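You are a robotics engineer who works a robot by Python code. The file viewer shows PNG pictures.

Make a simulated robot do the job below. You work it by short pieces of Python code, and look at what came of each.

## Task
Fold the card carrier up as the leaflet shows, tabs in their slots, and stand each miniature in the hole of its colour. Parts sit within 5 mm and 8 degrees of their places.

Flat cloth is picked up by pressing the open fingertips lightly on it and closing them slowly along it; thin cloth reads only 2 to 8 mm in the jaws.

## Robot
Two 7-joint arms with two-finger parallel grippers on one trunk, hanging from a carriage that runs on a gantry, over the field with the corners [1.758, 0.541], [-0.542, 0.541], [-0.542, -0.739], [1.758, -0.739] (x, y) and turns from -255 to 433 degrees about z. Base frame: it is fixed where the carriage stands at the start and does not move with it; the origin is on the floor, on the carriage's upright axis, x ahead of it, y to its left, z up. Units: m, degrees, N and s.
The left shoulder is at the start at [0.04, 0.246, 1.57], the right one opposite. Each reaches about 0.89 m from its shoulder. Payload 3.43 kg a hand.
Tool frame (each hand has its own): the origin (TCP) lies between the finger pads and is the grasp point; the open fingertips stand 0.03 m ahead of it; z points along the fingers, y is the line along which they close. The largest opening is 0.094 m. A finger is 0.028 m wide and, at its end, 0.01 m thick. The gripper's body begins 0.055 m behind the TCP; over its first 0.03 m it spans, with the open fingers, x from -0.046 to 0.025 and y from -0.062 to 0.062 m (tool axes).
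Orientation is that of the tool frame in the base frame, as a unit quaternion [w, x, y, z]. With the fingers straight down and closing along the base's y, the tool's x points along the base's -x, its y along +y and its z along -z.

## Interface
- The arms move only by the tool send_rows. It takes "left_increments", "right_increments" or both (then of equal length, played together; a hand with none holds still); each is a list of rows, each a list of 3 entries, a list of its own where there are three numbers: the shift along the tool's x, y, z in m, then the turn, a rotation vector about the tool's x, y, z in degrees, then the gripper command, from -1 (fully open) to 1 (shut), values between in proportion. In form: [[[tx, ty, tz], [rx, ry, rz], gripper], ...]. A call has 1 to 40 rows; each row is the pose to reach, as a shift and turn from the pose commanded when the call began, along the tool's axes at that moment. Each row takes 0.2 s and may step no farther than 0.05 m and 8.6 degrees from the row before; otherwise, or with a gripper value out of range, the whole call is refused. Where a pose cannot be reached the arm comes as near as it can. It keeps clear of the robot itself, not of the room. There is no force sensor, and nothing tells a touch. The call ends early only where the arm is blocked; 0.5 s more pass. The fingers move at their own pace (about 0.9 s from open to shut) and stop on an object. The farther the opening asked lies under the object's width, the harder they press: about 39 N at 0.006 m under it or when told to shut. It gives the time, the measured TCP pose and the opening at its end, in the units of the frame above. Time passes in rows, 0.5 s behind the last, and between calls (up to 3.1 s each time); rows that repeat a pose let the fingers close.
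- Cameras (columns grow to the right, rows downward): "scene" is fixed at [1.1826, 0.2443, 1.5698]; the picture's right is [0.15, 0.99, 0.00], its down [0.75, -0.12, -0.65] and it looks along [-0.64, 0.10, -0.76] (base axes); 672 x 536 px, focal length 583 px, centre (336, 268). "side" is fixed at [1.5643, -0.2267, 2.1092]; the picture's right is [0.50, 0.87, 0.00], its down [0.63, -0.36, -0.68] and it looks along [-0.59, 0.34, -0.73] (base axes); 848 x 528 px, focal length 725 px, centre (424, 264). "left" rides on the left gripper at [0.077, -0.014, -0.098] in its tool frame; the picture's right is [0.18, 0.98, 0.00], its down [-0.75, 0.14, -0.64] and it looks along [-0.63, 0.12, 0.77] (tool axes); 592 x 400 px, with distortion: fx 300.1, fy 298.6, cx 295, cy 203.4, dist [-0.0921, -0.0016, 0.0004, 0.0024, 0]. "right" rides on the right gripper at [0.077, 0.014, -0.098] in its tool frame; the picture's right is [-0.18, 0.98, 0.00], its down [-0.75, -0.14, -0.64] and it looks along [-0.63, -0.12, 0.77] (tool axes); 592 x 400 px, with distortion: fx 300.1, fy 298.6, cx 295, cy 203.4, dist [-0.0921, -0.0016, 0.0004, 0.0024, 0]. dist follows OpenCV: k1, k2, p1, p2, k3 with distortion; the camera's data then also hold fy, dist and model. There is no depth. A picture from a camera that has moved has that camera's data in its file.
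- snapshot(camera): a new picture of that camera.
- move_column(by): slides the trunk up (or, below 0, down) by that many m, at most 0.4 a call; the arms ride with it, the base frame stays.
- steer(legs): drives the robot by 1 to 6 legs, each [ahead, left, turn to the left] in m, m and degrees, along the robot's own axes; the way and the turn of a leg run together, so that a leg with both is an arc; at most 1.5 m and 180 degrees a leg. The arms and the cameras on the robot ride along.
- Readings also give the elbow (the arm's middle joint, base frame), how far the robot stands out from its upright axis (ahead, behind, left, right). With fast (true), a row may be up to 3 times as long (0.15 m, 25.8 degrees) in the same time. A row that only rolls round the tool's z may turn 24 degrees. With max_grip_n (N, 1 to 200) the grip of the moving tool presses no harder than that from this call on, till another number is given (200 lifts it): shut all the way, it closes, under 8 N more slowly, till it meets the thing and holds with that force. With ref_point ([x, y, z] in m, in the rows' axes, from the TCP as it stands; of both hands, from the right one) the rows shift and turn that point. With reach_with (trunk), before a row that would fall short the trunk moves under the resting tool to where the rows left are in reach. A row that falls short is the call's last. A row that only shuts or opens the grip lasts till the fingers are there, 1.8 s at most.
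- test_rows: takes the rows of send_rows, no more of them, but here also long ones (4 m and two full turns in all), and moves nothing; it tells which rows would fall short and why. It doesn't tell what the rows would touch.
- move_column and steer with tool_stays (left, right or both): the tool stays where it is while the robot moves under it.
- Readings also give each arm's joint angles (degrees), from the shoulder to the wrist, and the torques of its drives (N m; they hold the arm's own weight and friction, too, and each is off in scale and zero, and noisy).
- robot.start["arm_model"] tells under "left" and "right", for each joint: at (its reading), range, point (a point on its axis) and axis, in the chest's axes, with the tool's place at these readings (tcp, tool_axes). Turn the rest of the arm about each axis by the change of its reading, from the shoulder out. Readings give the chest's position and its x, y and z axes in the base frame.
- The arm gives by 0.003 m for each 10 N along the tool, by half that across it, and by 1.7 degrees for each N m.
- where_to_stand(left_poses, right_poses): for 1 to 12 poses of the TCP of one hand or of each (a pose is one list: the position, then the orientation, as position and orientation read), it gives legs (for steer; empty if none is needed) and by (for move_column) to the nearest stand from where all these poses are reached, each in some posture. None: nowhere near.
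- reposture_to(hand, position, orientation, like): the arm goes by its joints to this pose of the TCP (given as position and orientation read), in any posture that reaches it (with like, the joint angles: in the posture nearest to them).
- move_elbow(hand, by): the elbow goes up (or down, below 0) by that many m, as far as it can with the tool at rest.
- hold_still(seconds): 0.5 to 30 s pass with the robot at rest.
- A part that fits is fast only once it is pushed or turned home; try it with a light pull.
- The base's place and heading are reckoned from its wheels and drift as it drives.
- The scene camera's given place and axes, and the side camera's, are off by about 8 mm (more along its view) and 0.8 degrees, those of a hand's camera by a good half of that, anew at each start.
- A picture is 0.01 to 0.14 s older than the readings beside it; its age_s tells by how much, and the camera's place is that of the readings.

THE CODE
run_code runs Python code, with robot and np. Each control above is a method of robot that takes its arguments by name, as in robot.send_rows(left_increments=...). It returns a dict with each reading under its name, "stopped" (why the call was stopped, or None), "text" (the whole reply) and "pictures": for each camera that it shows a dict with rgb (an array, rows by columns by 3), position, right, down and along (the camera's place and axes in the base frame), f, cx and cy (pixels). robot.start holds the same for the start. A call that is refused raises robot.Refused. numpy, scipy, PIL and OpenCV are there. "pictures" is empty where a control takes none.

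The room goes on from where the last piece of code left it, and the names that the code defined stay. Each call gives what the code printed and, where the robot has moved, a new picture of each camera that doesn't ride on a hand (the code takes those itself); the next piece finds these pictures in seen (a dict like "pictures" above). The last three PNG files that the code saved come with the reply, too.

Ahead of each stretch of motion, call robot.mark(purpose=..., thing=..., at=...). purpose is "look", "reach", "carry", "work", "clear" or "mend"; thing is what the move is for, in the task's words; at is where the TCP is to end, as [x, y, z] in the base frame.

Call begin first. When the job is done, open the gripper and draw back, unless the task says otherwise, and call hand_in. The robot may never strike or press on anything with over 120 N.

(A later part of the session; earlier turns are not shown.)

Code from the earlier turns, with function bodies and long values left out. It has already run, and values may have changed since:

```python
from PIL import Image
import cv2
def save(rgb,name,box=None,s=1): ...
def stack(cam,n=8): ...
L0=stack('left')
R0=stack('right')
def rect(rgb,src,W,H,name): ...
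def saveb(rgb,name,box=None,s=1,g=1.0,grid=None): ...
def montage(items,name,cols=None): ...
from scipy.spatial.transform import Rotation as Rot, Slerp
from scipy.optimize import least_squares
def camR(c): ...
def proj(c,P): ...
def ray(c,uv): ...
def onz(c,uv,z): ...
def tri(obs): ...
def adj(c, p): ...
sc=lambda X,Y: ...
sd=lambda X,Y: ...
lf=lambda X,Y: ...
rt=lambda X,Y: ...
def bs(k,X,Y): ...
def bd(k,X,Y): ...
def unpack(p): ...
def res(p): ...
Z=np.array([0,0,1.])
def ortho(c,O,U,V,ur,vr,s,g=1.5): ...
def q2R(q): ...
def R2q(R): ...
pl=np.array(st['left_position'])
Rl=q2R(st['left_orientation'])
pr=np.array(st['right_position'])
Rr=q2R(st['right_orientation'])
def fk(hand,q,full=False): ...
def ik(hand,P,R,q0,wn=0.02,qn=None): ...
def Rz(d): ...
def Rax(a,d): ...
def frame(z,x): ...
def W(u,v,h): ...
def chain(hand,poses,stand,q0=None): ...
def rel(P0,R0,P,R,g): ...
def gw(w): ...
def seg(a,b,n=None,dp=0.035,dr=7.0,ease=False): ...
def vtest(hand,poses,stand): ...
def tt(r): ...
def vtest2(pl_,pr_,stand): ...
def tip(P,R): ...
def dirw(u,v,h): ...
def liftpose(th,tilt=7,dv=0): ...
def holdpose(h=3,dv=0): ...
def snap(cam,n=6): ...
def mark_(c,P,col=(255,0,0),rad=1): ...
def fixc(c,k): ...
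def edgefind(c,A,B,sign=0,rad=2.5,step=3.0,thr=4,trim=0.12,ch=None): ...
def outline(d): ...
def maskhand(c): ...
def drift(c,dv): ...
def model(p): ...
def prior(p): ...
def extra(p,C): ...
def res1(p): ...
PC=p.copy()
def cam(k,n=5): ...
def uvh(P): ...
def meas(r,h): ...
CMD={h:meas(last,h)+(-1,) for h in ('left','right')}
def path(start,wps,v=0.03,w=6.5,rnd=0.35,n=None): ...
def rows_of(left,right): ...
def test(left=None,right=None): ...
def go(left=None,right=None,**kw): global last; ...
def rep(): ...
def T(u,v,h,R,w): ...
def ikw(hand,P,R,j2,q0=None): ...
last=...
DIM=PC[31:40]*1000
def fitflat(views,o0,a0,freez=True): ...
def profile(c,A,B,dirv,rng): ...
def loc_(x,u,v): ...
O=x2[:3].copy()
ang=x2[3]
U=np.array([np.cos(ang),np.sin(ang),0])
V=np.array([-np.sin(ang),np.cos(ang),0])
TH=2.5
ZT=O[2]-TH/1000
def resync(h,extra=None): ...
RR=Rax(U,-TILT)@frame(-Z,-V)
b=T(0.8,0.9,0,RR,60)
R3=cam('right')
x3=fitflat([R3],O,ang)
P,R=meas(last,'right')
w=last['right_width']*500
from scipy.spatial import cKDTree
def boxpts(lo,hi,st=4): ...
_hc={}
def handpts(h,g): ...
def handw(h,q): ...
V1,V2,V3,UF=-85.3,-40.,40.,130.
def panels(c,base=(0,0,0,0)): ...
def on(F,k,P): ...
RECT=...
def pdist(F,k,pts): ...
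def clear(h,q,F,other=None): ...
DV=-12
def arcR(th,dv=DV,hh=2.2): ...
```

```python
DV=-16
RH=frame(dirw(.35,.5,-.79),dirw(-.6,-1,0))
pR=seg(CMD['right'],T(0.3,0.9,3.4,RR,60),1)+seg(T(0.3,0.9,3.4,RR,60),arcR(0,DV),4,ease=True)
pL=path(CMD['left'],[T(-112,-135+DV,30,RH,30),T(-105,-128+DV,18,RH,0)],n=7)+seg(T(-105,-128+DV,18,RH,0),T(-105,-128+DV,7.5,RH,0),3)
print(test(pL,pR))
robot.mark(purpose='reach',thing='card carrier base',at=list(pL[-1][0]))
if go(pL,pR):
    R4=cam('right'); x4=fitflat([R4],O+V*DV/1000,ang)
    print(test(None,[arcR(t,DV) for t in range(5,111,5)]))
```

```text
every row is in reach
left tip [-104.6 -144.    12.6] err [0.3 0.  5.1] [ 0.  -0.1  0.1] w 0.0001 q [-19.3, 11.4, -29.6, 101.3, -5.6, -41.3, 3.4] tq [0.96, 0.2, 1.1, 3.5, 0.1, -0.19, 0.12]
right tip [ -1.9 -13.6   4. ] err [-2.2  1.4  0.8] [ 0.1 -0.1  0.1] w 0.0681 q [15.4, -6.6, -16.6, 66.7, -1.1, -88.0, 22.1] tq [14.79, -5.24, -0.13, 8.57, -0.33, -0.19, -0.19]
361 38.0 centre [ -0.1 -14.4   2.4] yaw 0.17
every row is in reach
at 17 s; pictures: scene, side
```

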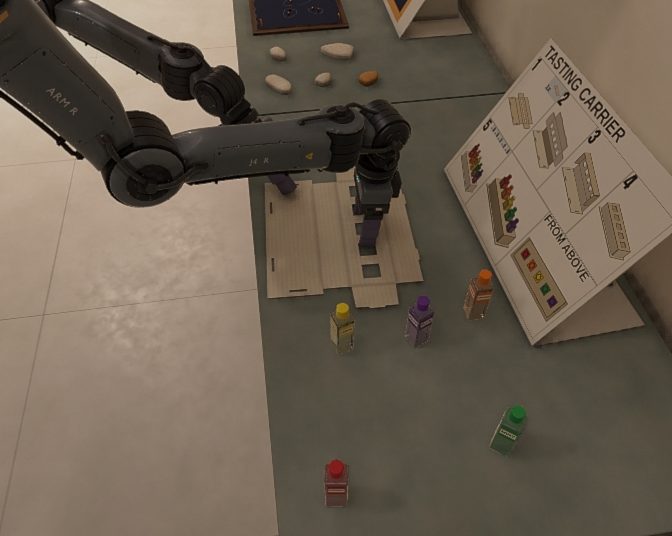

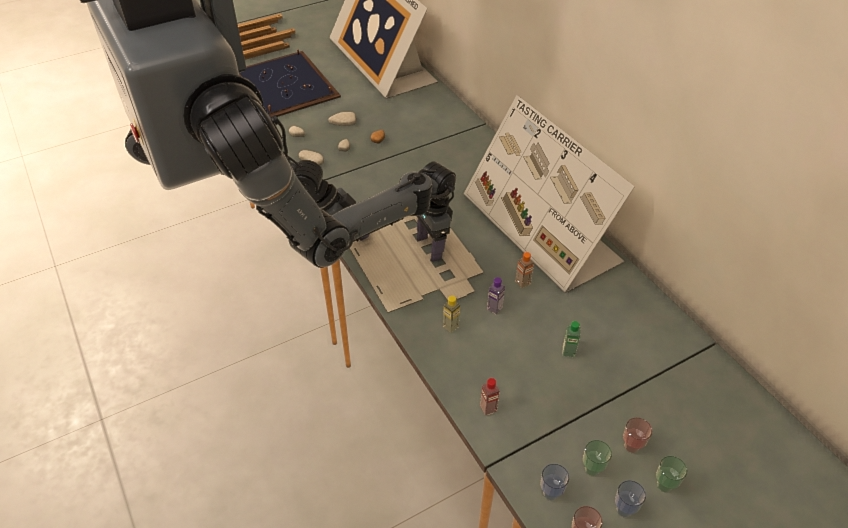

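```python
DV=-15.2
pR=[arcR(t,DV) for t in (1.5,5,10,15,20,25,30,33.5,35)]
robot.mark(purpose='work',thing='card carrier back wall',at=list(pR[-1][0]))
go(None,pR)
def look(hands=True):
    global CS,CD,CL,CR
    CS=cam('scene',2); CD=cam('side',2); CL=cam('left'); CR=cam('right')
def wire(F):
    E=[]
    def poly(k,pts,n=TH/2,close=False):
        P=on(F,k,[(a,b,n) for a,b in pts])
        for i in range(len(P)-1+close): E.append((k,P[i],P[(i+1)%len(P)]))
    poly('base',[(-141,V1),(-141,-177),(141,-177),(141,V1)],close=True)
    for u in (-70,70): poly('base',[(u-15,-168),(u+15,-168),(u+15,-163.4),(u-15,-163.4)],close=True)
    for u in (-130,130): poly('base',[(u-2.3,-140.6),(u+2.3,-140.6),(u+2.3,-110.8),(u-2.3,-110.8)],close=True)
    poly('back',[(-130,V1),(-130,V2),(130,V2),(130,V1)],0)
    poly('deck',[(-130,V2),(-130,V3),(130,V3),(130,V2)],0)
    for k in range(-2,3): poly('deck',[(50*k-15,-15),(50*k+15,-15),(50*k+15,15),(50*k-15,15)],0,True)
    poly('front',[(-130,V3),(-130,84),(-82.5,84),(-82.5,87),(-57.5,87),(-57.5,84),(57.5,84),(57.5,87),(82.5,87),(82.5,84),(130,84),(130,V3)],0)
    for k,s in (('fl',-1),('fr',1)): poly(k,[(s*130,-37),(s*174,-35.3),(s*174,-12.5),(s*177,-12.5),(s*177,12.5),(s*174,12.5),(s*174,35.3),(s*130,37)],0)
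    return E
def over(c,F,box=None,s=2,g=1.4,col=(0,255,255)):
    H,Wd=c['rgb'].shape[:2]; box=box or (0,0,Wd,H)
    a=np.clip(np.asarray(c['rgb'],float)*g,0,255).astype(np.uint8)
    im=np.array(Image.fromarray(a).crop(box).resize((int((box[2]-box[0])*s),int((box[3]-box[1])*s)),Image.BICUBIC))
    if F:
      for k,A,B in wire(F):
        P=A+np.outer(np.linspace(0,1,12),B-A); z=(P-c['position'])@camR(c)
        ok=(z[:,2]>0.02)&(np.hypot(z[:,0],z[:,1])<1.7*z[:,2]); q=(proj(c,P)-box[:2])*s-.5
        for i in range(11):
            if ok[i] and ok[i+1]: cv2.line(im,tuple(np.int32(q[i]*16)),tuple(np.int32(q[i+1]*16)),col,1,cv2.LINE_AA,4)
    return im
def tile(ims,name,cols=2):
    w=max(i.shape[1] for i in ims); h=max(i.shape[0] for i in ims); rows=(len(ims)+cols-1)//cols
    M=np.zeros((h*rows,w*cols,3),np.uint8)
    for k,i in enumerate(ims): M[(k//cols)*h:(k//cols)*h+i.shape[0],(k%cols)*w:(k%cols)*w+i.shape[1]]=i
    Image.fromarray(M).save(name)
BS=(235,110,455,330); BD=(320,160,510,330)
def show(F,name='a.png'): tile([over(CS,F,BS,3.3,1.6),over(CD,F,BD,3.8,1.2),over(CL,F,None,1.25),over(CR,F,None,1.25)],name)
look(); show(panels((35,0,0,0,0),(0,-14.6,0,0)))
```

```text
left tip [-104.  -142.9   12.9] err [0.9 1.  5.3] [ 0.1 -0.2  0.1] w 0.0001 q [-19.3, 11.4, -29.6, 101.3, -5.5, -41.2, 3.4] tq [0.72, 0.0, 0.81, 3.49, 0.14, -0.41, 0.08]
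right tip [ -1.3 -30.   53. ] err [-1.7  0.5  0.5] [ 0.  -0.2 -0.3] w 0.0681 q [7.9, 19.2, -53.2, 96.5, 21.9, -68.3, 38.0] tq [10.43, -2.43, 4.56, 8.94, 0.52, 0.54, -0.15]
at 19 s; pictures: scene, side, a.png
```

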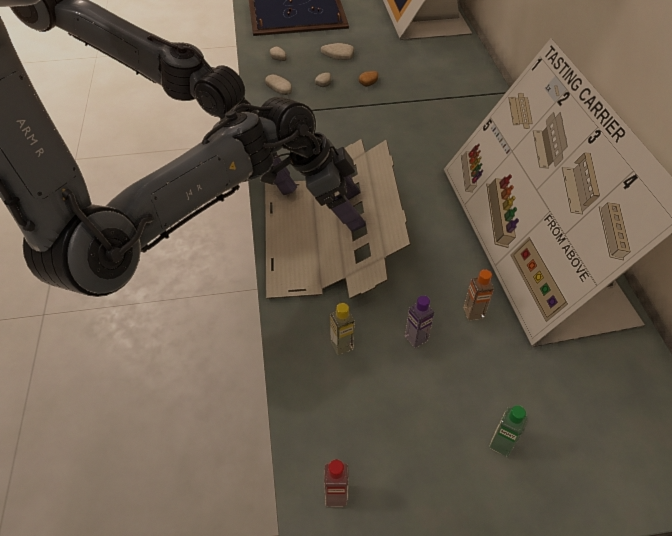

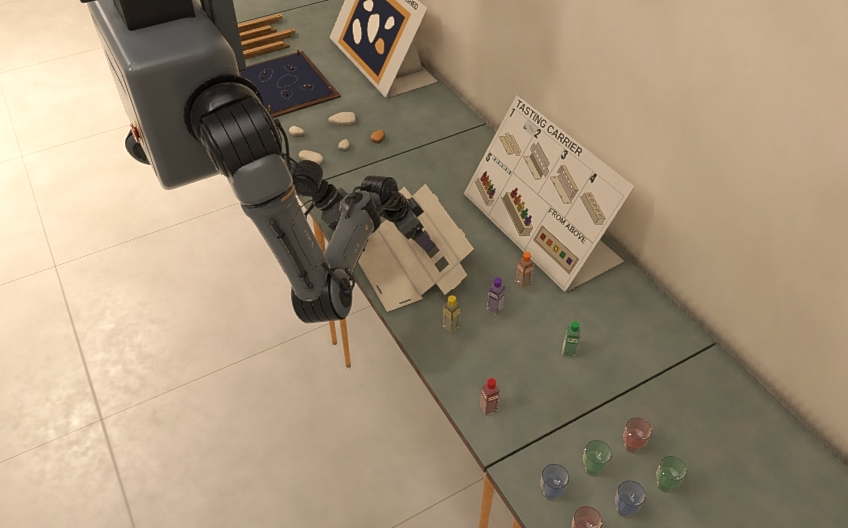

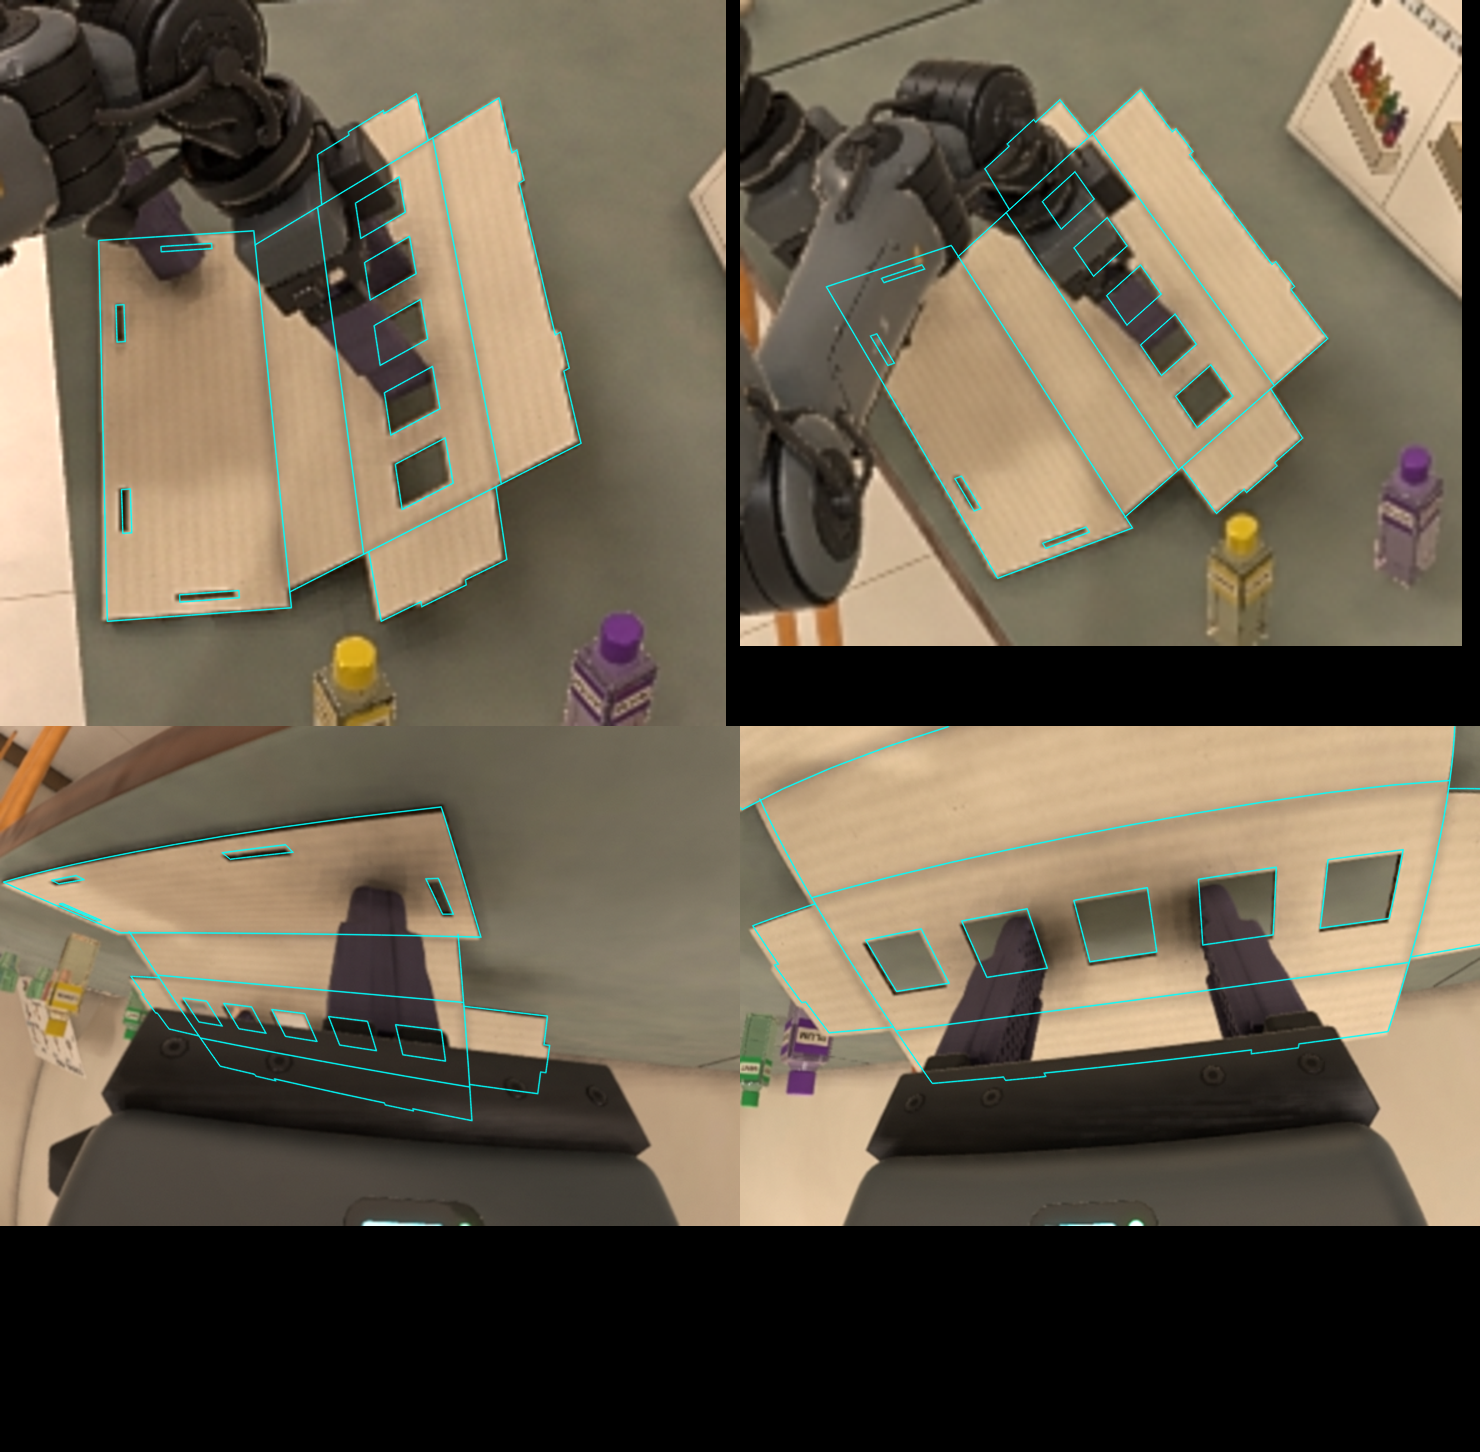

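```python
def tile(ims,name,cols=2):
    w=max(i.shape[1] for i in ims); rs=[ims[i:i+cols] for i in range(0,len(ims),cols)]; hs=[max(i.shape[0] for i in r) for r in rs]
    M=np.zeros((sum(hs),w*cols,3),np.uint8)
    for a,r in enumerate(rs):
        for b,i in enumerate(r): M[sum(hs[:a]):sum(hs[:a])+i.shape[0],b*w:b*w+i.shape[1]]=i
    Image.fromarray(M).save(name)
tx=test(None,[arcR(t,DV) for t in range(40,111,5)]); print(tx)
pR=[arcR(t,DV) for t in (37,42,48,54,60,66,72,78,83,86,88)]
if 'every row' in tx:
    robot.mark(purpose='work',thing='card carrier back wall',at=list(pR[-1][0]))
    go(None,pR); look(); BS=(195,90,435,330); show(panels((88,0,0,0,0),(0,-14.6,0,0)))
```

```text
every row is in reach
left tip [-104.7 -142.2   12.8] err [0.2 1.7 5.2] [ 0.2 -0.2 -0. ] w 0.0001 q [-19.3, 11.3, -29.6, 101.1, -5.6, -41.0, 3.4] tq [0.2, 0.66, 0.74, 4.11, 0.18, -0.55, 0.13]
right tip [  0.  -98.2  88.7] err [-0.4  0.3  0.3] [-0.   0.  -0.1] w 0.0681 q [0.1, 14.1, -79.4, 76.8, 79.5, -5.5, 27.4] tq [3.71, -3.24, 0.02, 7.5, 1.52, 1.8, 0.1]
at 22 s; pictures: scene, side, a.png
```

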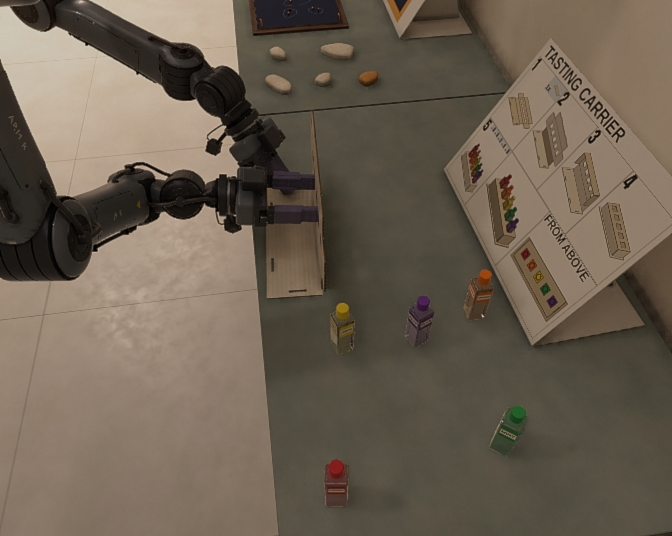

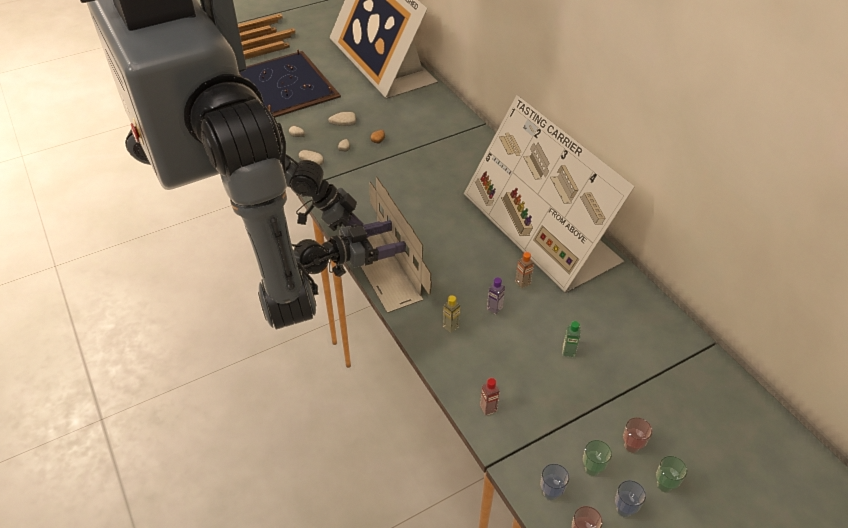

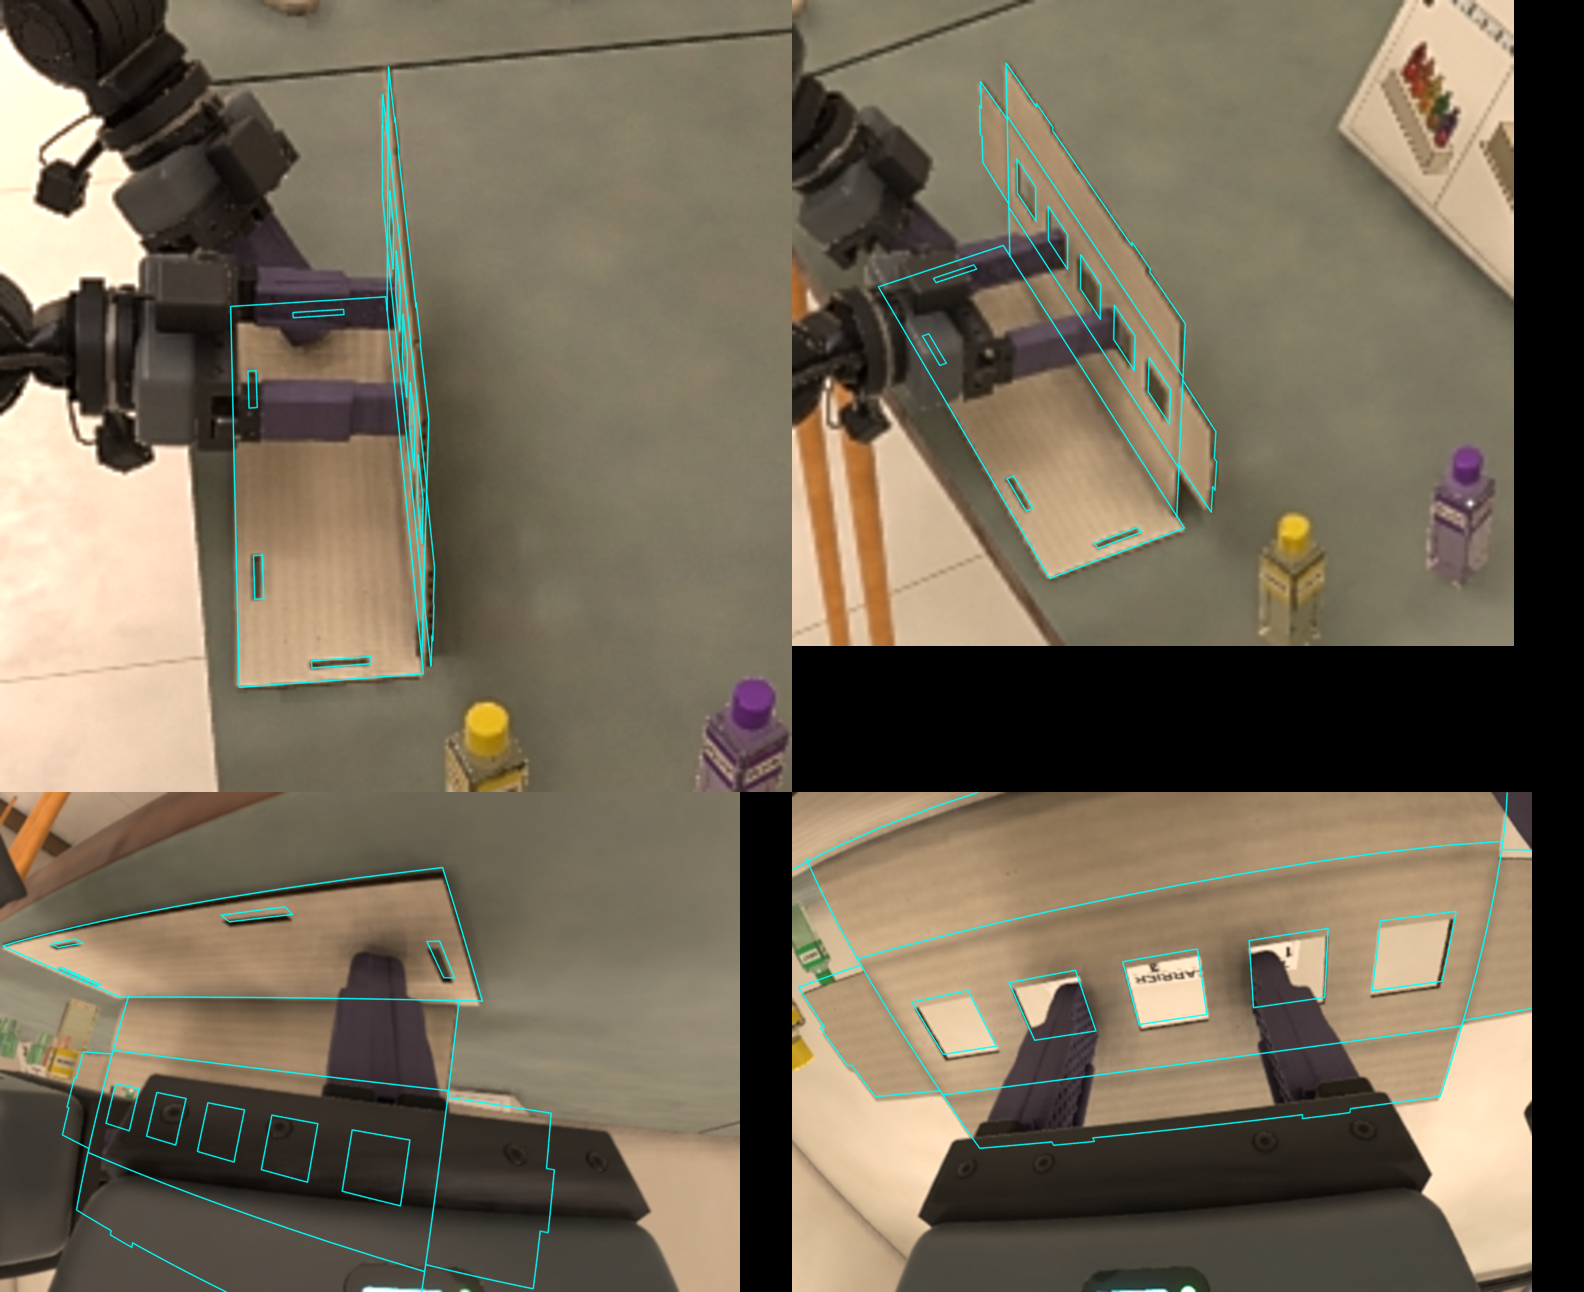

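```python
def edges2():
    E=[]
    def poly(k,pts,close=False):
        for i in range(len(pts)-1+close): E.append((k,pts[i],pts[(i+1)%len(pts)]))
    poly('base',[(-141,V1),(-141,-177.1),(141,-177.1),(141,V1)])
    for s in (-1,1):
        poly('back',[(s*130,V1+3),(s*130,V2)])
        poly('front',[(s*130,V3),(s*130,84.1),(s*83,84.1)]); poly('front',[(s*58,87.1),(s*82,87.1)])
    poly('front',[(-57,84.1),(57,84.1)])
    for k in range(-2,3): poly('deck',[(50*k-15.1,-15.1),(50*k+15.1,-15.1),(50*k+15.1,15.1),(50*k-15.1,15.1)],True)
    for k,s in (('fl',-1),('fr',1)):
        poly(k,[(s*131,-37),(s*174.1,-35.3),(s*174.1,-13)]); poly(k,[(s*131,37),(s*174.1,35.3),(s*174.1,13)]); poly(k,[(s*177.1,-12),(s*177.1,12)])
    return E
E2=edges2()
def hidden(F,c,P,own):
    for k,(u0,u1,v0,v1) in RECT.items():
        if k==own: continue
        R,t=F[k]; a=(c['position']-t)@R*1000; b=(P-t)@R*1000
        if a[2]*b[2]<0:
            x=a+(b-a)*a[2]/(a[2]-b[2])
            if u0-3<x[0]<u1+3 and v0-3<x[1]<v1+3: return True
    return False
def armmask(c):
    H,Wd=c['rgb'].shape[:2]; m=np.zeros((H,Wd),np.uint8)
    for h in ('left','right'):
        P,R=meas(last,h); pts=np.vstack(handw(h,(P,R,gw(last[h+'_width']*1000))))
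        rad=np.full(len(pts),.003)
        q=last[h+'_joint angles']; J=fk(h,q,True)[2]@np.array(last['chest axes'])+np.array(last['chest position'])
        ar=np.vstack([J[i]+np.outer(np.linspace(0,1,25),J[k]-J[i]) for i,k in ((1,3),(3,4),(4,5))])
        pts=np.vstack([pts,ar]); rad=np.r_[rad,np.full(len(ar),.058)]
        z=(pts-c['position'])@camR(c); ok=(z[:,2]>0.045)&(np.hypot(z[:,0],z[:,1])<1.6*z[:,2])
        for uv,r_ in zip(proj(c,pts[ok]),rad[ok]/z[ok,2]*c['f']): cv2.circle(m,(int(uv[0]),int(uv[1])),int(r_+1.5),1,-1)
    return m>0
PN=['c1','c2','c3','fl','fr','u','v','h','yaw','pitch']
def fitcard(x0,free,views,rads=(4,2.5,1.5),verbose=True):
    x=np.array(x0,float); idx=[PN.index(n) for n in free.split()]
    Fof=lambda x:panels(x[:5],x[5:])
    for c in views:
        if '_am' not in c: c['_am']=1; c['mask']=armmask(c)|(c['mask'] if 'mask' in c else False)
    for rad in rads:
        F=Fof(x); obs=[]
        for c in views:
            for k,a,b in E2:
                R,t=F[k]; mid=on(F,k,[((a[0]+b[0])/2,(a[1]+b[1])/2,0)])[0]; d=c['position']-mid; cs_=d@R[:,2]/np.linalg.norm(d)
                if abs(cs_)<0.12: continue
                n=np.sign(cs_)*TH/2; A,B=on(F,k,[a+(n,),b+(n,)]); z=(np.array([A,B])-c['position'])@camR(c)
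                if (z[:,2]<0.02).any() or (np.hypot(z[:,0],z[:,1])>2*z[:,2]).any(): continue
                e=[t_ for t_ in edgefind(c,A,B,0,rad*(1.6 if 'dist' in c else 1)) if not hidden(F,c,A+(B-A)*t_[0],k)]
                if e: obs.append((c,k,np.array(a+(n,))+np.outer([t_[0] for t_ in e],np.r_[np.subtract(b,a),0]),np.array([t_[1] for t_ in e]),np.array([t_[2] for t_ in e])))
        def r(y):
            xx=x.copy(); xx[idx]=y; F=Fof(xx)
            return np.r_[np.concatenate([((proj(c,on(F,k,P))-q)*nn).sum(1)/(1.2 if 'dist' in c else .5) for c,k,P,q,nn in obs]),(y-np.array(x0)[idx])/15]
        g=least_squares(r,x[idx],loss='cauchy'); x[idx]=g.x
    if verbose:
        cnt={}
        for c,k,P,q,nn in obs: cnt[k]=cnt.get(k,0)+len(P)
        sd=np.sqrt(np.diag(np.linalg.pinv(g.jac.T@g.jac)))
        print({PN[i]:(round(x[i],1),round(s,1)) for i,s in zip(idx,sd)},cnt,'cost/pt %.2f'%(g.cost/len(g.fun)))
    return x
FX=lambda x:panels(x[:5],x[5:])
np.set_printoptions(suppress=True,legacy='1.25')
xs=fitcard([88,0,0,0,0,0,-14.6,0,0,0],'c1 c2 c3 fl fr u v yaw pitch',[CS,CD,CR])
fitcard(xs,'c1 c2 u v h yaw',[CR]); fitcard(xs,'c1 c2 u v yaw pitch',[CS,CD]);
print(test(None,[arcR(t,DV) for t in (92,96,100,104,107,104,100,95,90)]))
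```

```text
{'c1': (82.5, 0.5), 'c2': (2.8, 0.6), 'c3': (7.9, 0.7), 'fl': (3.6, 0.8), 'fr': (2.4, 0.5), 'u': (-0.4, 0.1), 'v': (-14.6, 0.2), 'yaw': (-0.3, 0.1), 'pitch': (2.2, 0.1)} {'base': 53, 'back': 20, 'front': 52, 'deck': 264, 'fl': 30, 'fr': 76} cost/pt 0.20
{'c1': (82.2, 1.1), 'c2': (3.2, 1.2), 'u': (-0.5, 0.1), 'v': (-14.5, 0.7), 'h': (0.2, 0.1), 'yaw': (-0.4, 0.1)} {'back': 17, 'front': 20, 'deck': 238, 'fl': 20, 'fr': 68} cost/pt 0.14
{'c1': (90.4, 0.9), 'c2': (-5.8, 1.0), 'u': (0.6, 0.5), 'v': (-14.3, 0.3), 'yaw': (-0.7, 0.1), 'pitch': (0.4, 0.7)} {'base': 56, 'fl': 18, 'back': 4, 'front': 31, 'deck': 36, 'fr': 15} cost/pt 0.24
every row is in reach
at 22 s; pictures: scene, side
```

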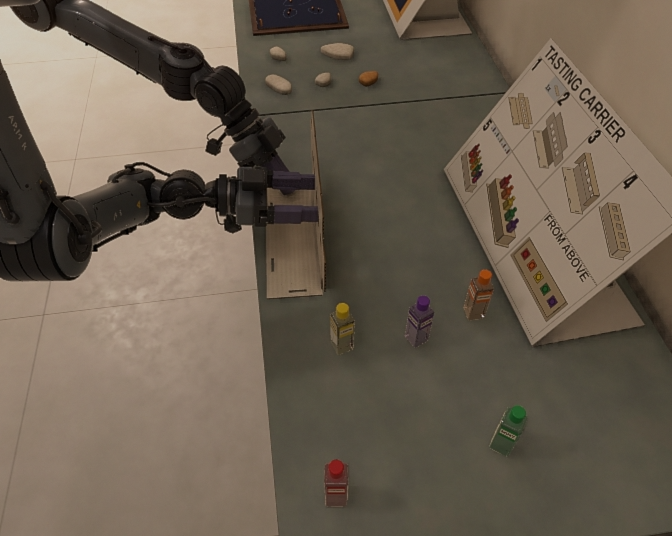

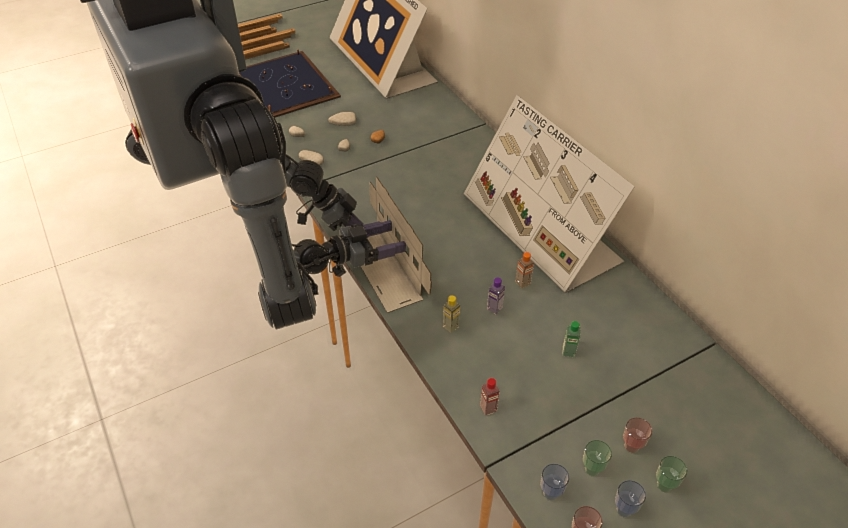

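```python
F=FX(xs)
tile([over(CS,None,(295,200,345,305),8,1.8),over(CS,F,(295,200,345,305),8,1.8),over(CD,None,(385,230,445,315),9,1.4),over(CD,F,(385,230,445,315),9,1.4)],'a.png',4)
tile([over(CL,None,(300,50,460,280),4,1.5),over(CL,F,(300,50,460,280),4,1.5)],'b.png')
tile([over(CR,F,(0,0,592,300),2.5,1.5)],'c.png',1)
```

```text
at 22 s; pictures: b.png, c.png
```

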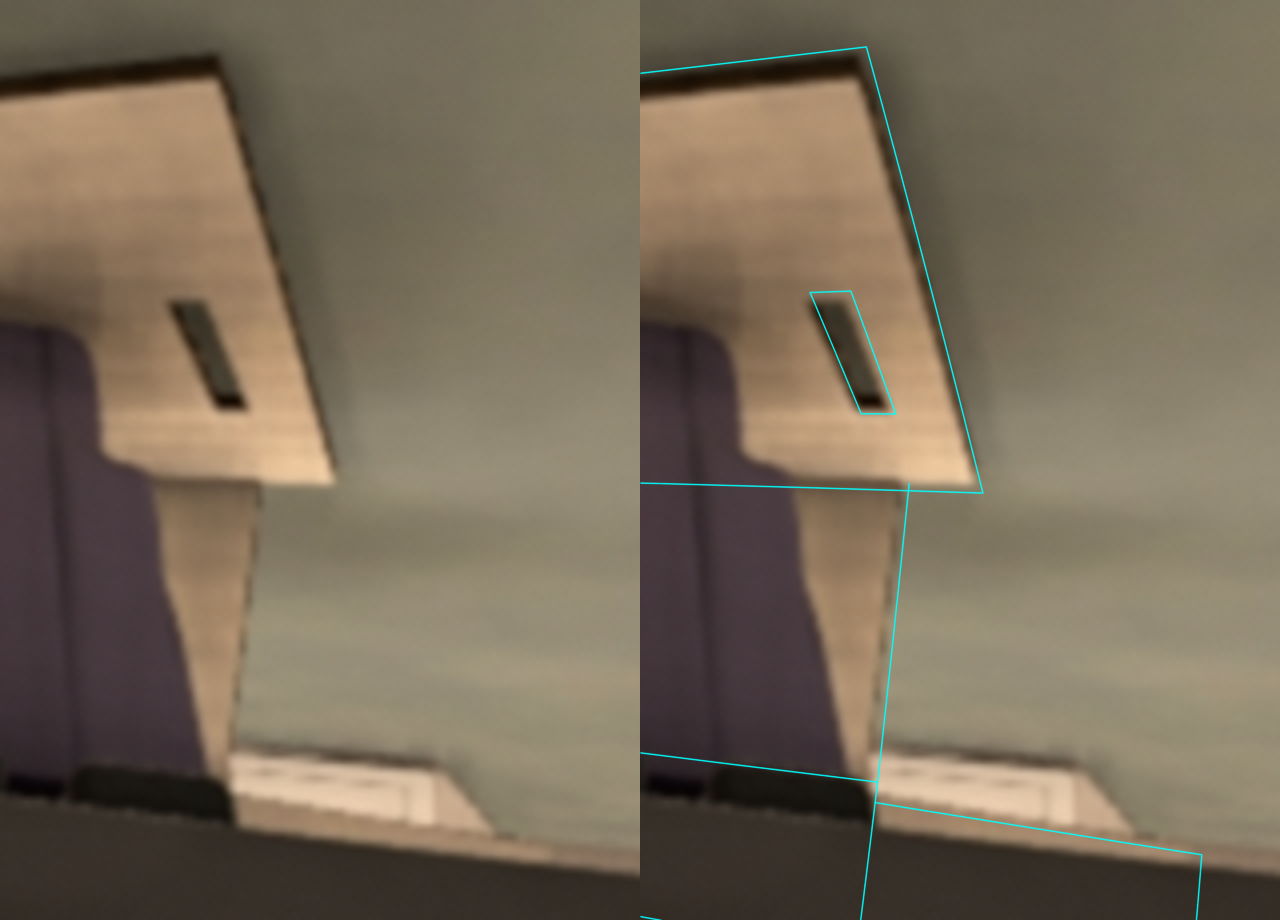

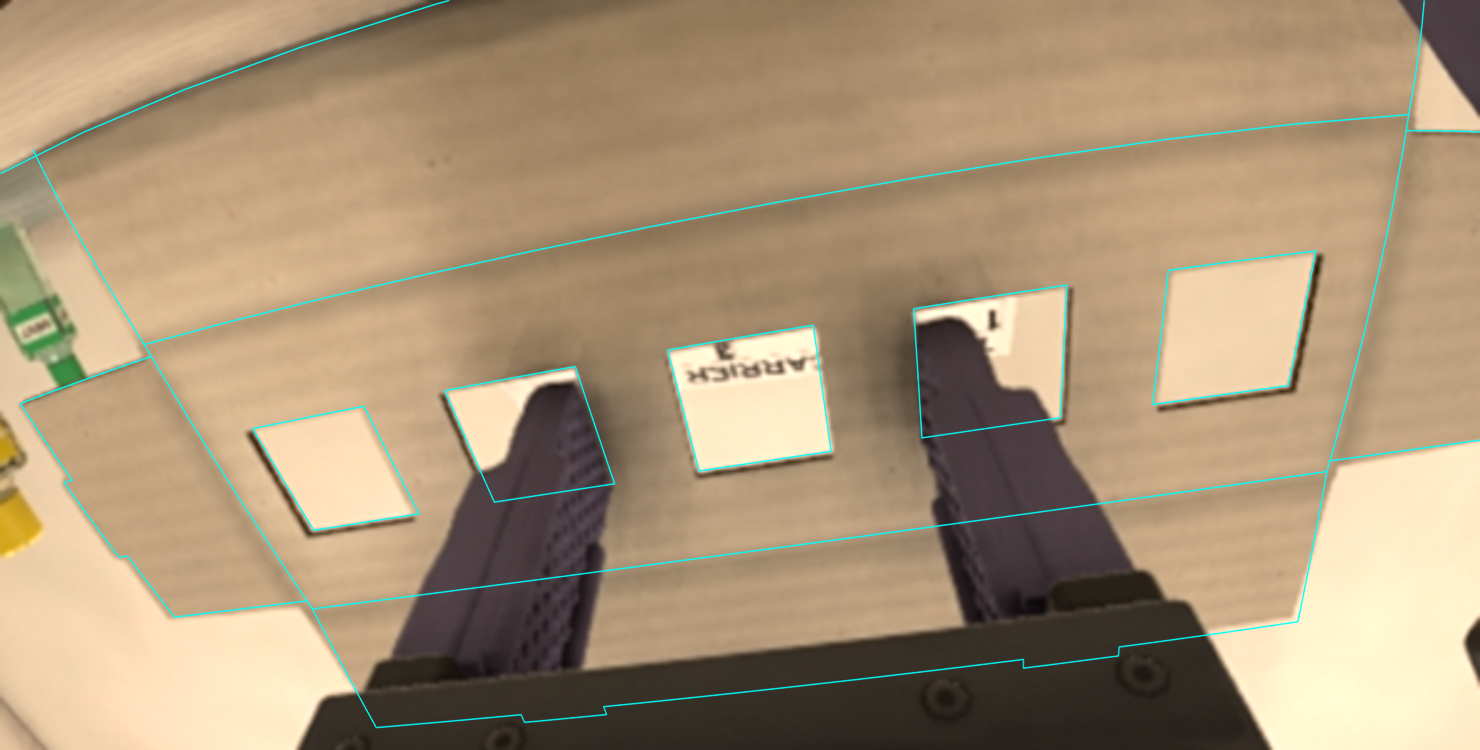

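```python
def fitcard(x0,free,views,rads=(4,2.5,1.5),verbose=True,only=None):
    x=np.array(x0,float); idx=[PN.index(n) for n in free.split()]
    for c in views:
        if '_am' not in c: c['_am']=1; c['mask']=armmask(c)|(c['mask'] if 'mask' in c else False)
    for rad in rads:
        F=FX(x); obs=[]
        for c in views:
            for k,a,b in E2:
                if only and k not in only: continue
                m2=(np.array(a)+b)/2; R,t=F[k]; mid=on(F,k,[(m2[0],m2[1],0)])[0]; d=c['position']-mid; dist=np.linalg.norm(d); d=d/dist; cs_=d@R[:,2]
                if abs(cs_)<0.12: continue
                n=np.sign(cs_)*TH/2; A,B=on(F,k,[a+(n,),b+(n,)]); z=(np.array([A,B])-c['position'])@camR(c)
                if (z[:,2]<0.02).any() or (np.hypot(z[:,0],z[:,1])>2*z[:,2]).any(): continue
                e2=np.subtract(b,a); o2=np.array([e2[1],-e2[0]])/np.linalg.norm(e2)
                u0,u1,v0,v1=RECT[k]; cen=np.array([round(m2[0]/50)*50,0]) if k=='deck' else np.array([(u0+u1)/2,(v0+v1)/2])
                o2=o2*np.sign(o2@(m2-cen))*(-1 if k=='deck' else 1); out=R@np.r_[o2,0]
                qa,qb,qm,qo=proj(c,np.array([A,B,(A+B)/2,(A+B)/2+out*.001])); tq=qb-qa; nn=np.array([tq[1],-tq[0]])
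                sign=-np.sign(nn@(qo-qm)) if (d@out)*TH/1000/dist*c['f']>0.6 else 0
                e=[t_ for t_ in edgefind(c,A,B,sign,rad*(1.6 if 'dist' in c else 1)) if not hidden(F,c,A+(B-A)*t_[0],k)]
                if e: obs.append((c,k,np.array(a+(n,))+np.outer([t_[0] for t_ in e],np.r_[e2,0]),np.array([t_[1] for t_ in e]),np.array([t_[2] for t_ in e])))
        def r(y):
            xx=x.copy(); xx[idx]=y; F=FX(xx)
            return np.r_[np.concatenate([((proj(c,on(F,k,P))-q)*nn).sum(1)/(1.0 if 'dist' in c else .5) for c,k,P,q,nn in obs]),(y-np.array(x0)[idx])/15]
        g=least_squares(r,x[idx],loss='cauchy'); x[idx]=g.x
    if verbose:
        cnt={}
        for c,k,P,q,nn in obs: cnt[k]=cnt.get(k,0)+len(P)
        sd=np.sqrt(np.diag(np.linalg.pinv(g.jac.T@g.jac)))
        print({PN[i]:(round(x[i],1),round(s,1)) for i,s in zip(idx,sd)},cnt,'cost/pt %.2f'%(g.cost/len(g.fun)))
    return x
xs=fitcard([88,0,0,0,0,0,-14.6,0,0,0],'c1 c2 c3 fl fr u v yaw pitch',[CS,CD,CR])
def arcR2(th,dr):
    P,R,g=arcR(th,DV); return (P-Rax(U,th)@V*dr/1000,R,g)
pR=[arcR2(t,d) for t,d in [(91,.3),(96,.6),(101,.8),(105,.8),(107,.8),(107,.8),(105,.8),(100,.8),(95,.8),(91.5,.8),(90,.8)]]
robot.mark(purpose='work',thing='card carrier back wall',at=list(pR[-1][0]))
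go(None,pR); look()
xs=fitcard([90,0,0,0,0,0,-14.6,0,0,0],'c1 c2 c3 fl fr u v yaw pitch',[CS,CD,CR]); show(FX(xs))
```

```text
{'c1': (84.0, 0.4), 'c2': (2.4, 0.6), 'c3': (4.0, 0.6), 'fl': (-0.6, 0.8), 'fr': (0.3, 0.3), 'u': (-0.3, 0.2), 'v': (-14.5, 0.2), 'yaw': (-0.3, 0.1), 'pitch': (2.0, 0.1)} {'base': 55, 'back': 19, 'front': 48, 'deck': 264, 'fl': 29, 'fr': 79} cost/pt 0.20
left tip [-104.9 -142.2   12.8] err [0.  1.7 5.2] [ 0.1 -0.2 -0. ] w 0.0001 q [-19.3, 11.4, -29.7, 101.2, -5.5, -41.1, 3.3] tq [0.55, -0.4, 0.27, 3.45, -0.05, -0.45, 0.09]
right tip [  -0.3 -101.2   89.4] err [-0.9  0.3  1.6] [ 0.4 -0.3 -0.5] w 0.068 q [-11.6, 9.2, -60.0, 78.2, 66.4, 11.1, 20.5] tq [0.92, -3.69, -2.18, 6.21, -0.47, 0.86, 0.1]
{'c1': (85.8, 0.4), 'c2': (3.9, 0.6), 'c3': (4.0, 0.6), 'fl': (-0.9, 0.9), 'fr': (0.6, 0.3), 'u': (0.1, 0.1), 'v': (-14.0, 0.2), 'yaw': (-0.1, 0.1), 'pitch': (2.0, 0.1)} {'base': 56, 'back': 28, 'front': 44, 'deck': 257, 'fl': 30, 'fr': 79} cost/pt 0.21
at 24 s; pictures: scene, side, a.png
```

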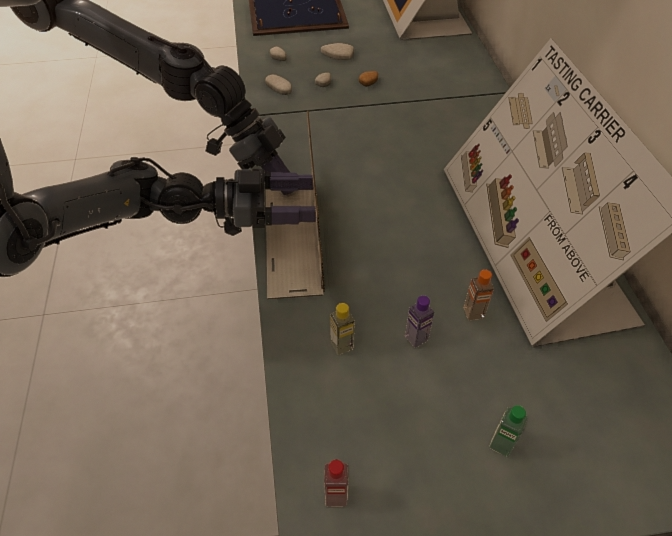

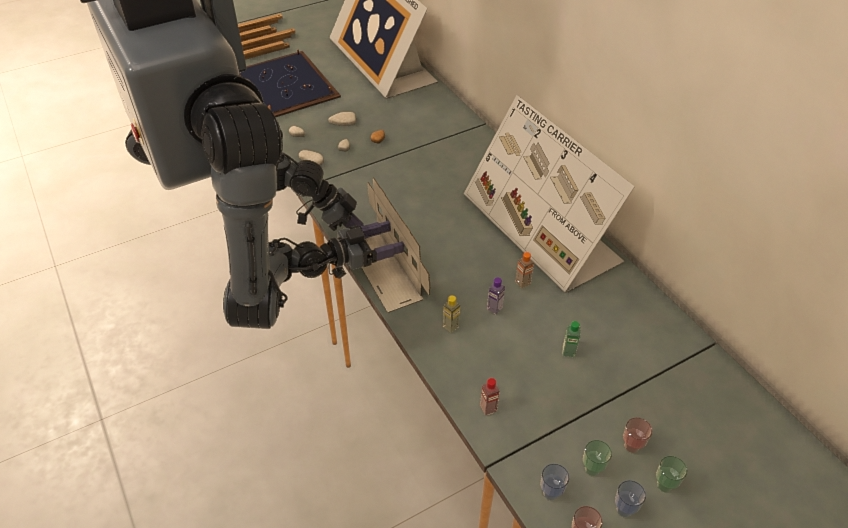

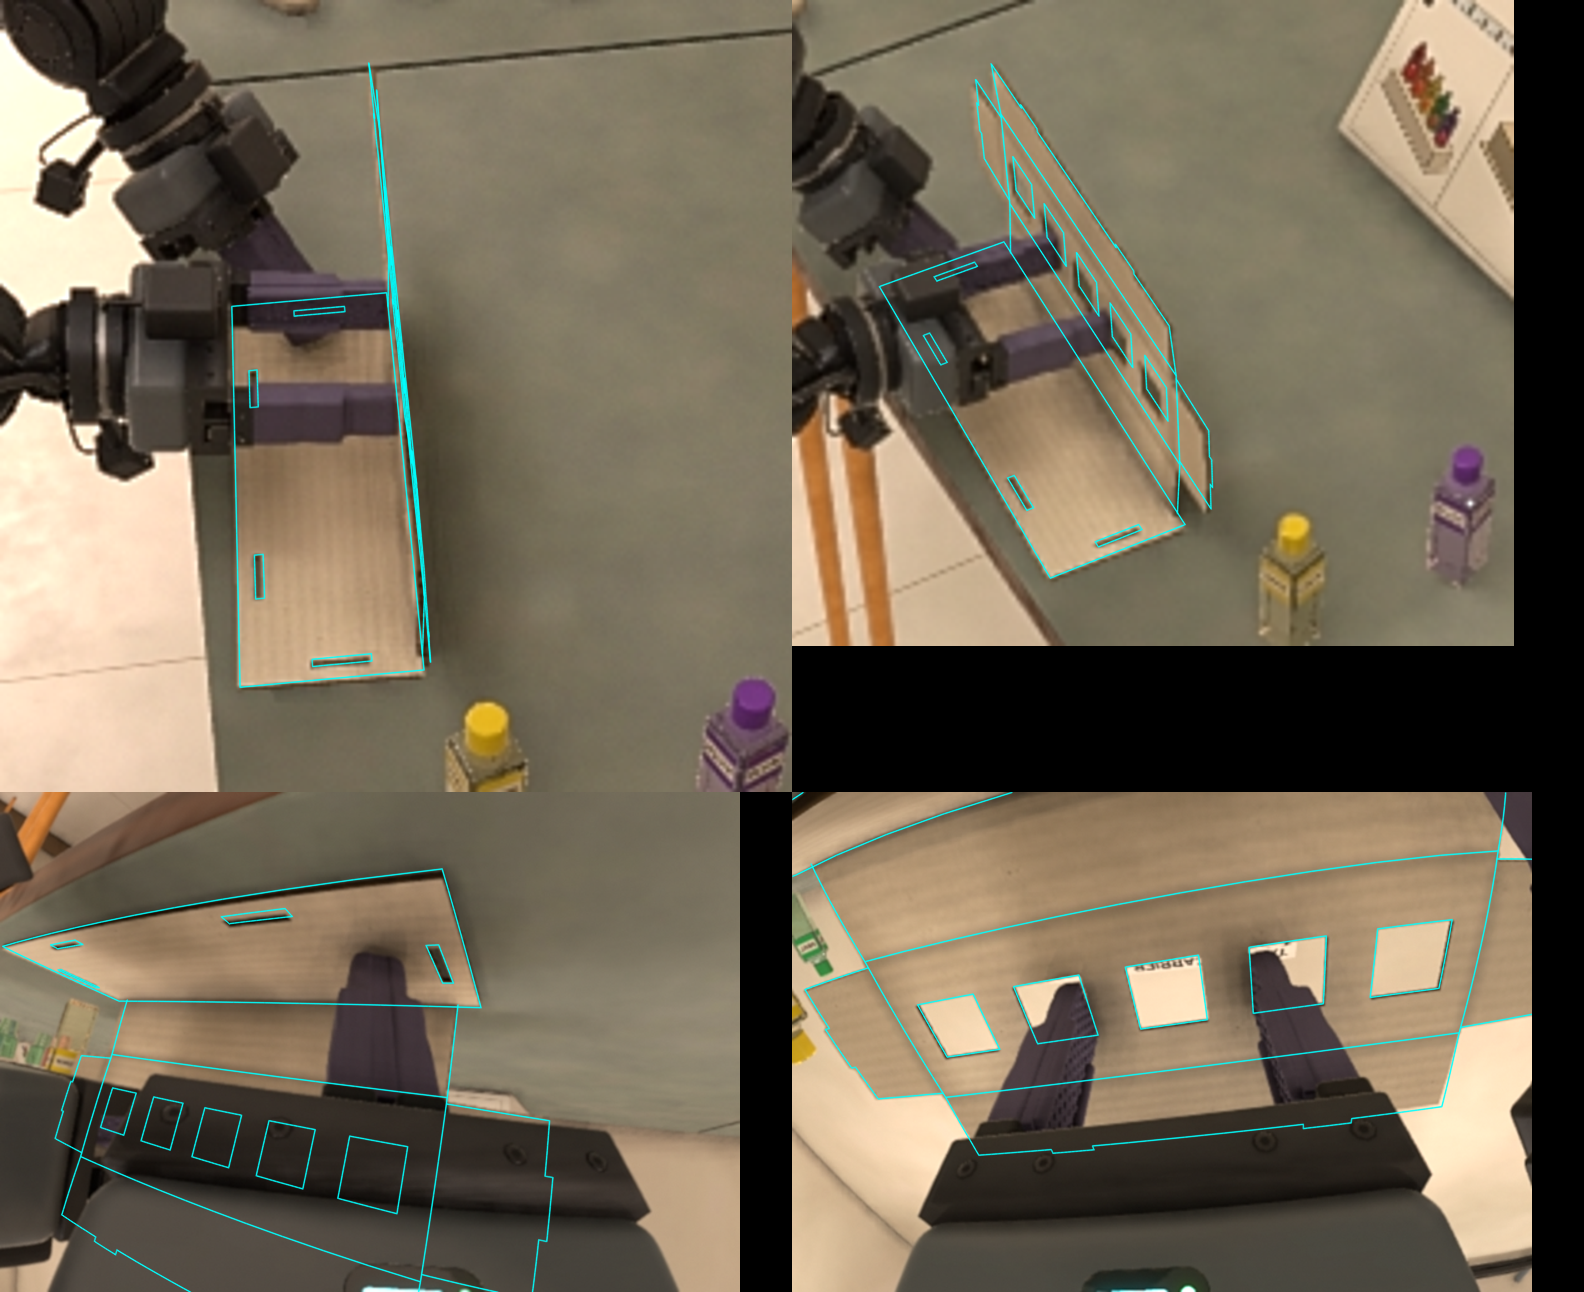

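```python
def deck_in_tool(c,P,R,t0,R0_):
    # pose of the deck's inner face from the holes alone
    x=np.zeros(6)
    pose=lambda x:(R0_@Rot.from_rotvec(x[3:]).as_matrix(),t0+x[:3])
    E=[np.array(e,float) for e in outline(DIM)[:20]]
    for rad in (4,2,1.5):
        Rm,t=pose(x); obs=[]
        for e in E:
            A,B=t+np.c_[e,[0,0]]/1000@Rm.T; m=e.mean(0); o=np.array([round(m[0]/50)*50,0])-m; out=Rm@np.r_[o/np.linalg.norm(o),0]
            d=c['position']-(A+B)/2; d/=np.linalg.norm(d)
            qa,qb,qm,qo=proj(c,np.array([A,B,(A+B)/2,(A+B)/2+out*.001])); tq=qb-qa; nn=np.array([tq[1],-tq[0]])
            g=edgefind(c,A,B,-np.sign(nn@(qo-qm)) if d@out>.15 else 0,rad)
            if g: obs.append((np.c_[e[0]+np.outer([k[0] for k in g],e[1]-e[0]),np.zeros(len(g))]/1000,np.array([k[1] for k in g]),np.array([k[2] for k in g])))
        def r(x):
            Rm,t=pose(x); return np.concatenate([((proj(c,t+p_@Rm.T)-q)*nn).sum(1)/.5 for p_,q,nn in obs])
        x=least_squares(r,x,x_scale=.001,loss='cauchy').x
    Rm,t=pose(x)
    print('deck centre in tool',(R.T@(t-P)*1000).round(1),'normal',(R.T@Rm[:,2]).round(3),'world',uvh(t),'deck angle',np.degrees(np.arctan2(Rm[:,1]@Z,Rm[:,1]@V)).round(1)); return t,Rm
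def toolof(c,k):   # tool pose that belongs to a corrected hand picture
    c0=adj(R0,PC[18:24]) if k=='right' else adj(L0,PC[12:18]); p0,r0=(pr,Rr) if k=='right' else (pl,Rl)
    R=camR(c)@camR(c0).T@r0; return c['position']-R@r0.T@(c0['position']-p0),R
deck_in_tool(R3,*toolof(R3,'right'),O,np.c_[U,V,Z])
deck_in_tool(R4,*toolof(R4,'right'),x4[:3],np.c_[U,V,Z])
F=FX(xs); deck_in_tool(CR,*toolof(CR,'right'),on(F,'deck',[(0,0,TH/2)])[0],F['deck'][0])
tile([over(R3,None,(150,70,450,230),4,1.4),over(CR,None,(150,70,450,230),4,1.4)],'a.png',1)
```

```text
deck centre in tool [-0.   0.1 30.6] normal [ 0.097 -0.    -0.995] world [0.2 0.1 3.1] deck angle 0.5
deck centre in tool [-0.   0.1 30.6] normal [ 0.098  0.001 -0.995] world [ -0.2 -14.4   2.5] deck angle 0.5
deck centre in tool [-0.4  0.4 31.3] normal [ 0.147  0.002 -0.989] world [  -0.4 -100.    89.9] deck angle 93.7
at 24 s; pictures: a.png
```

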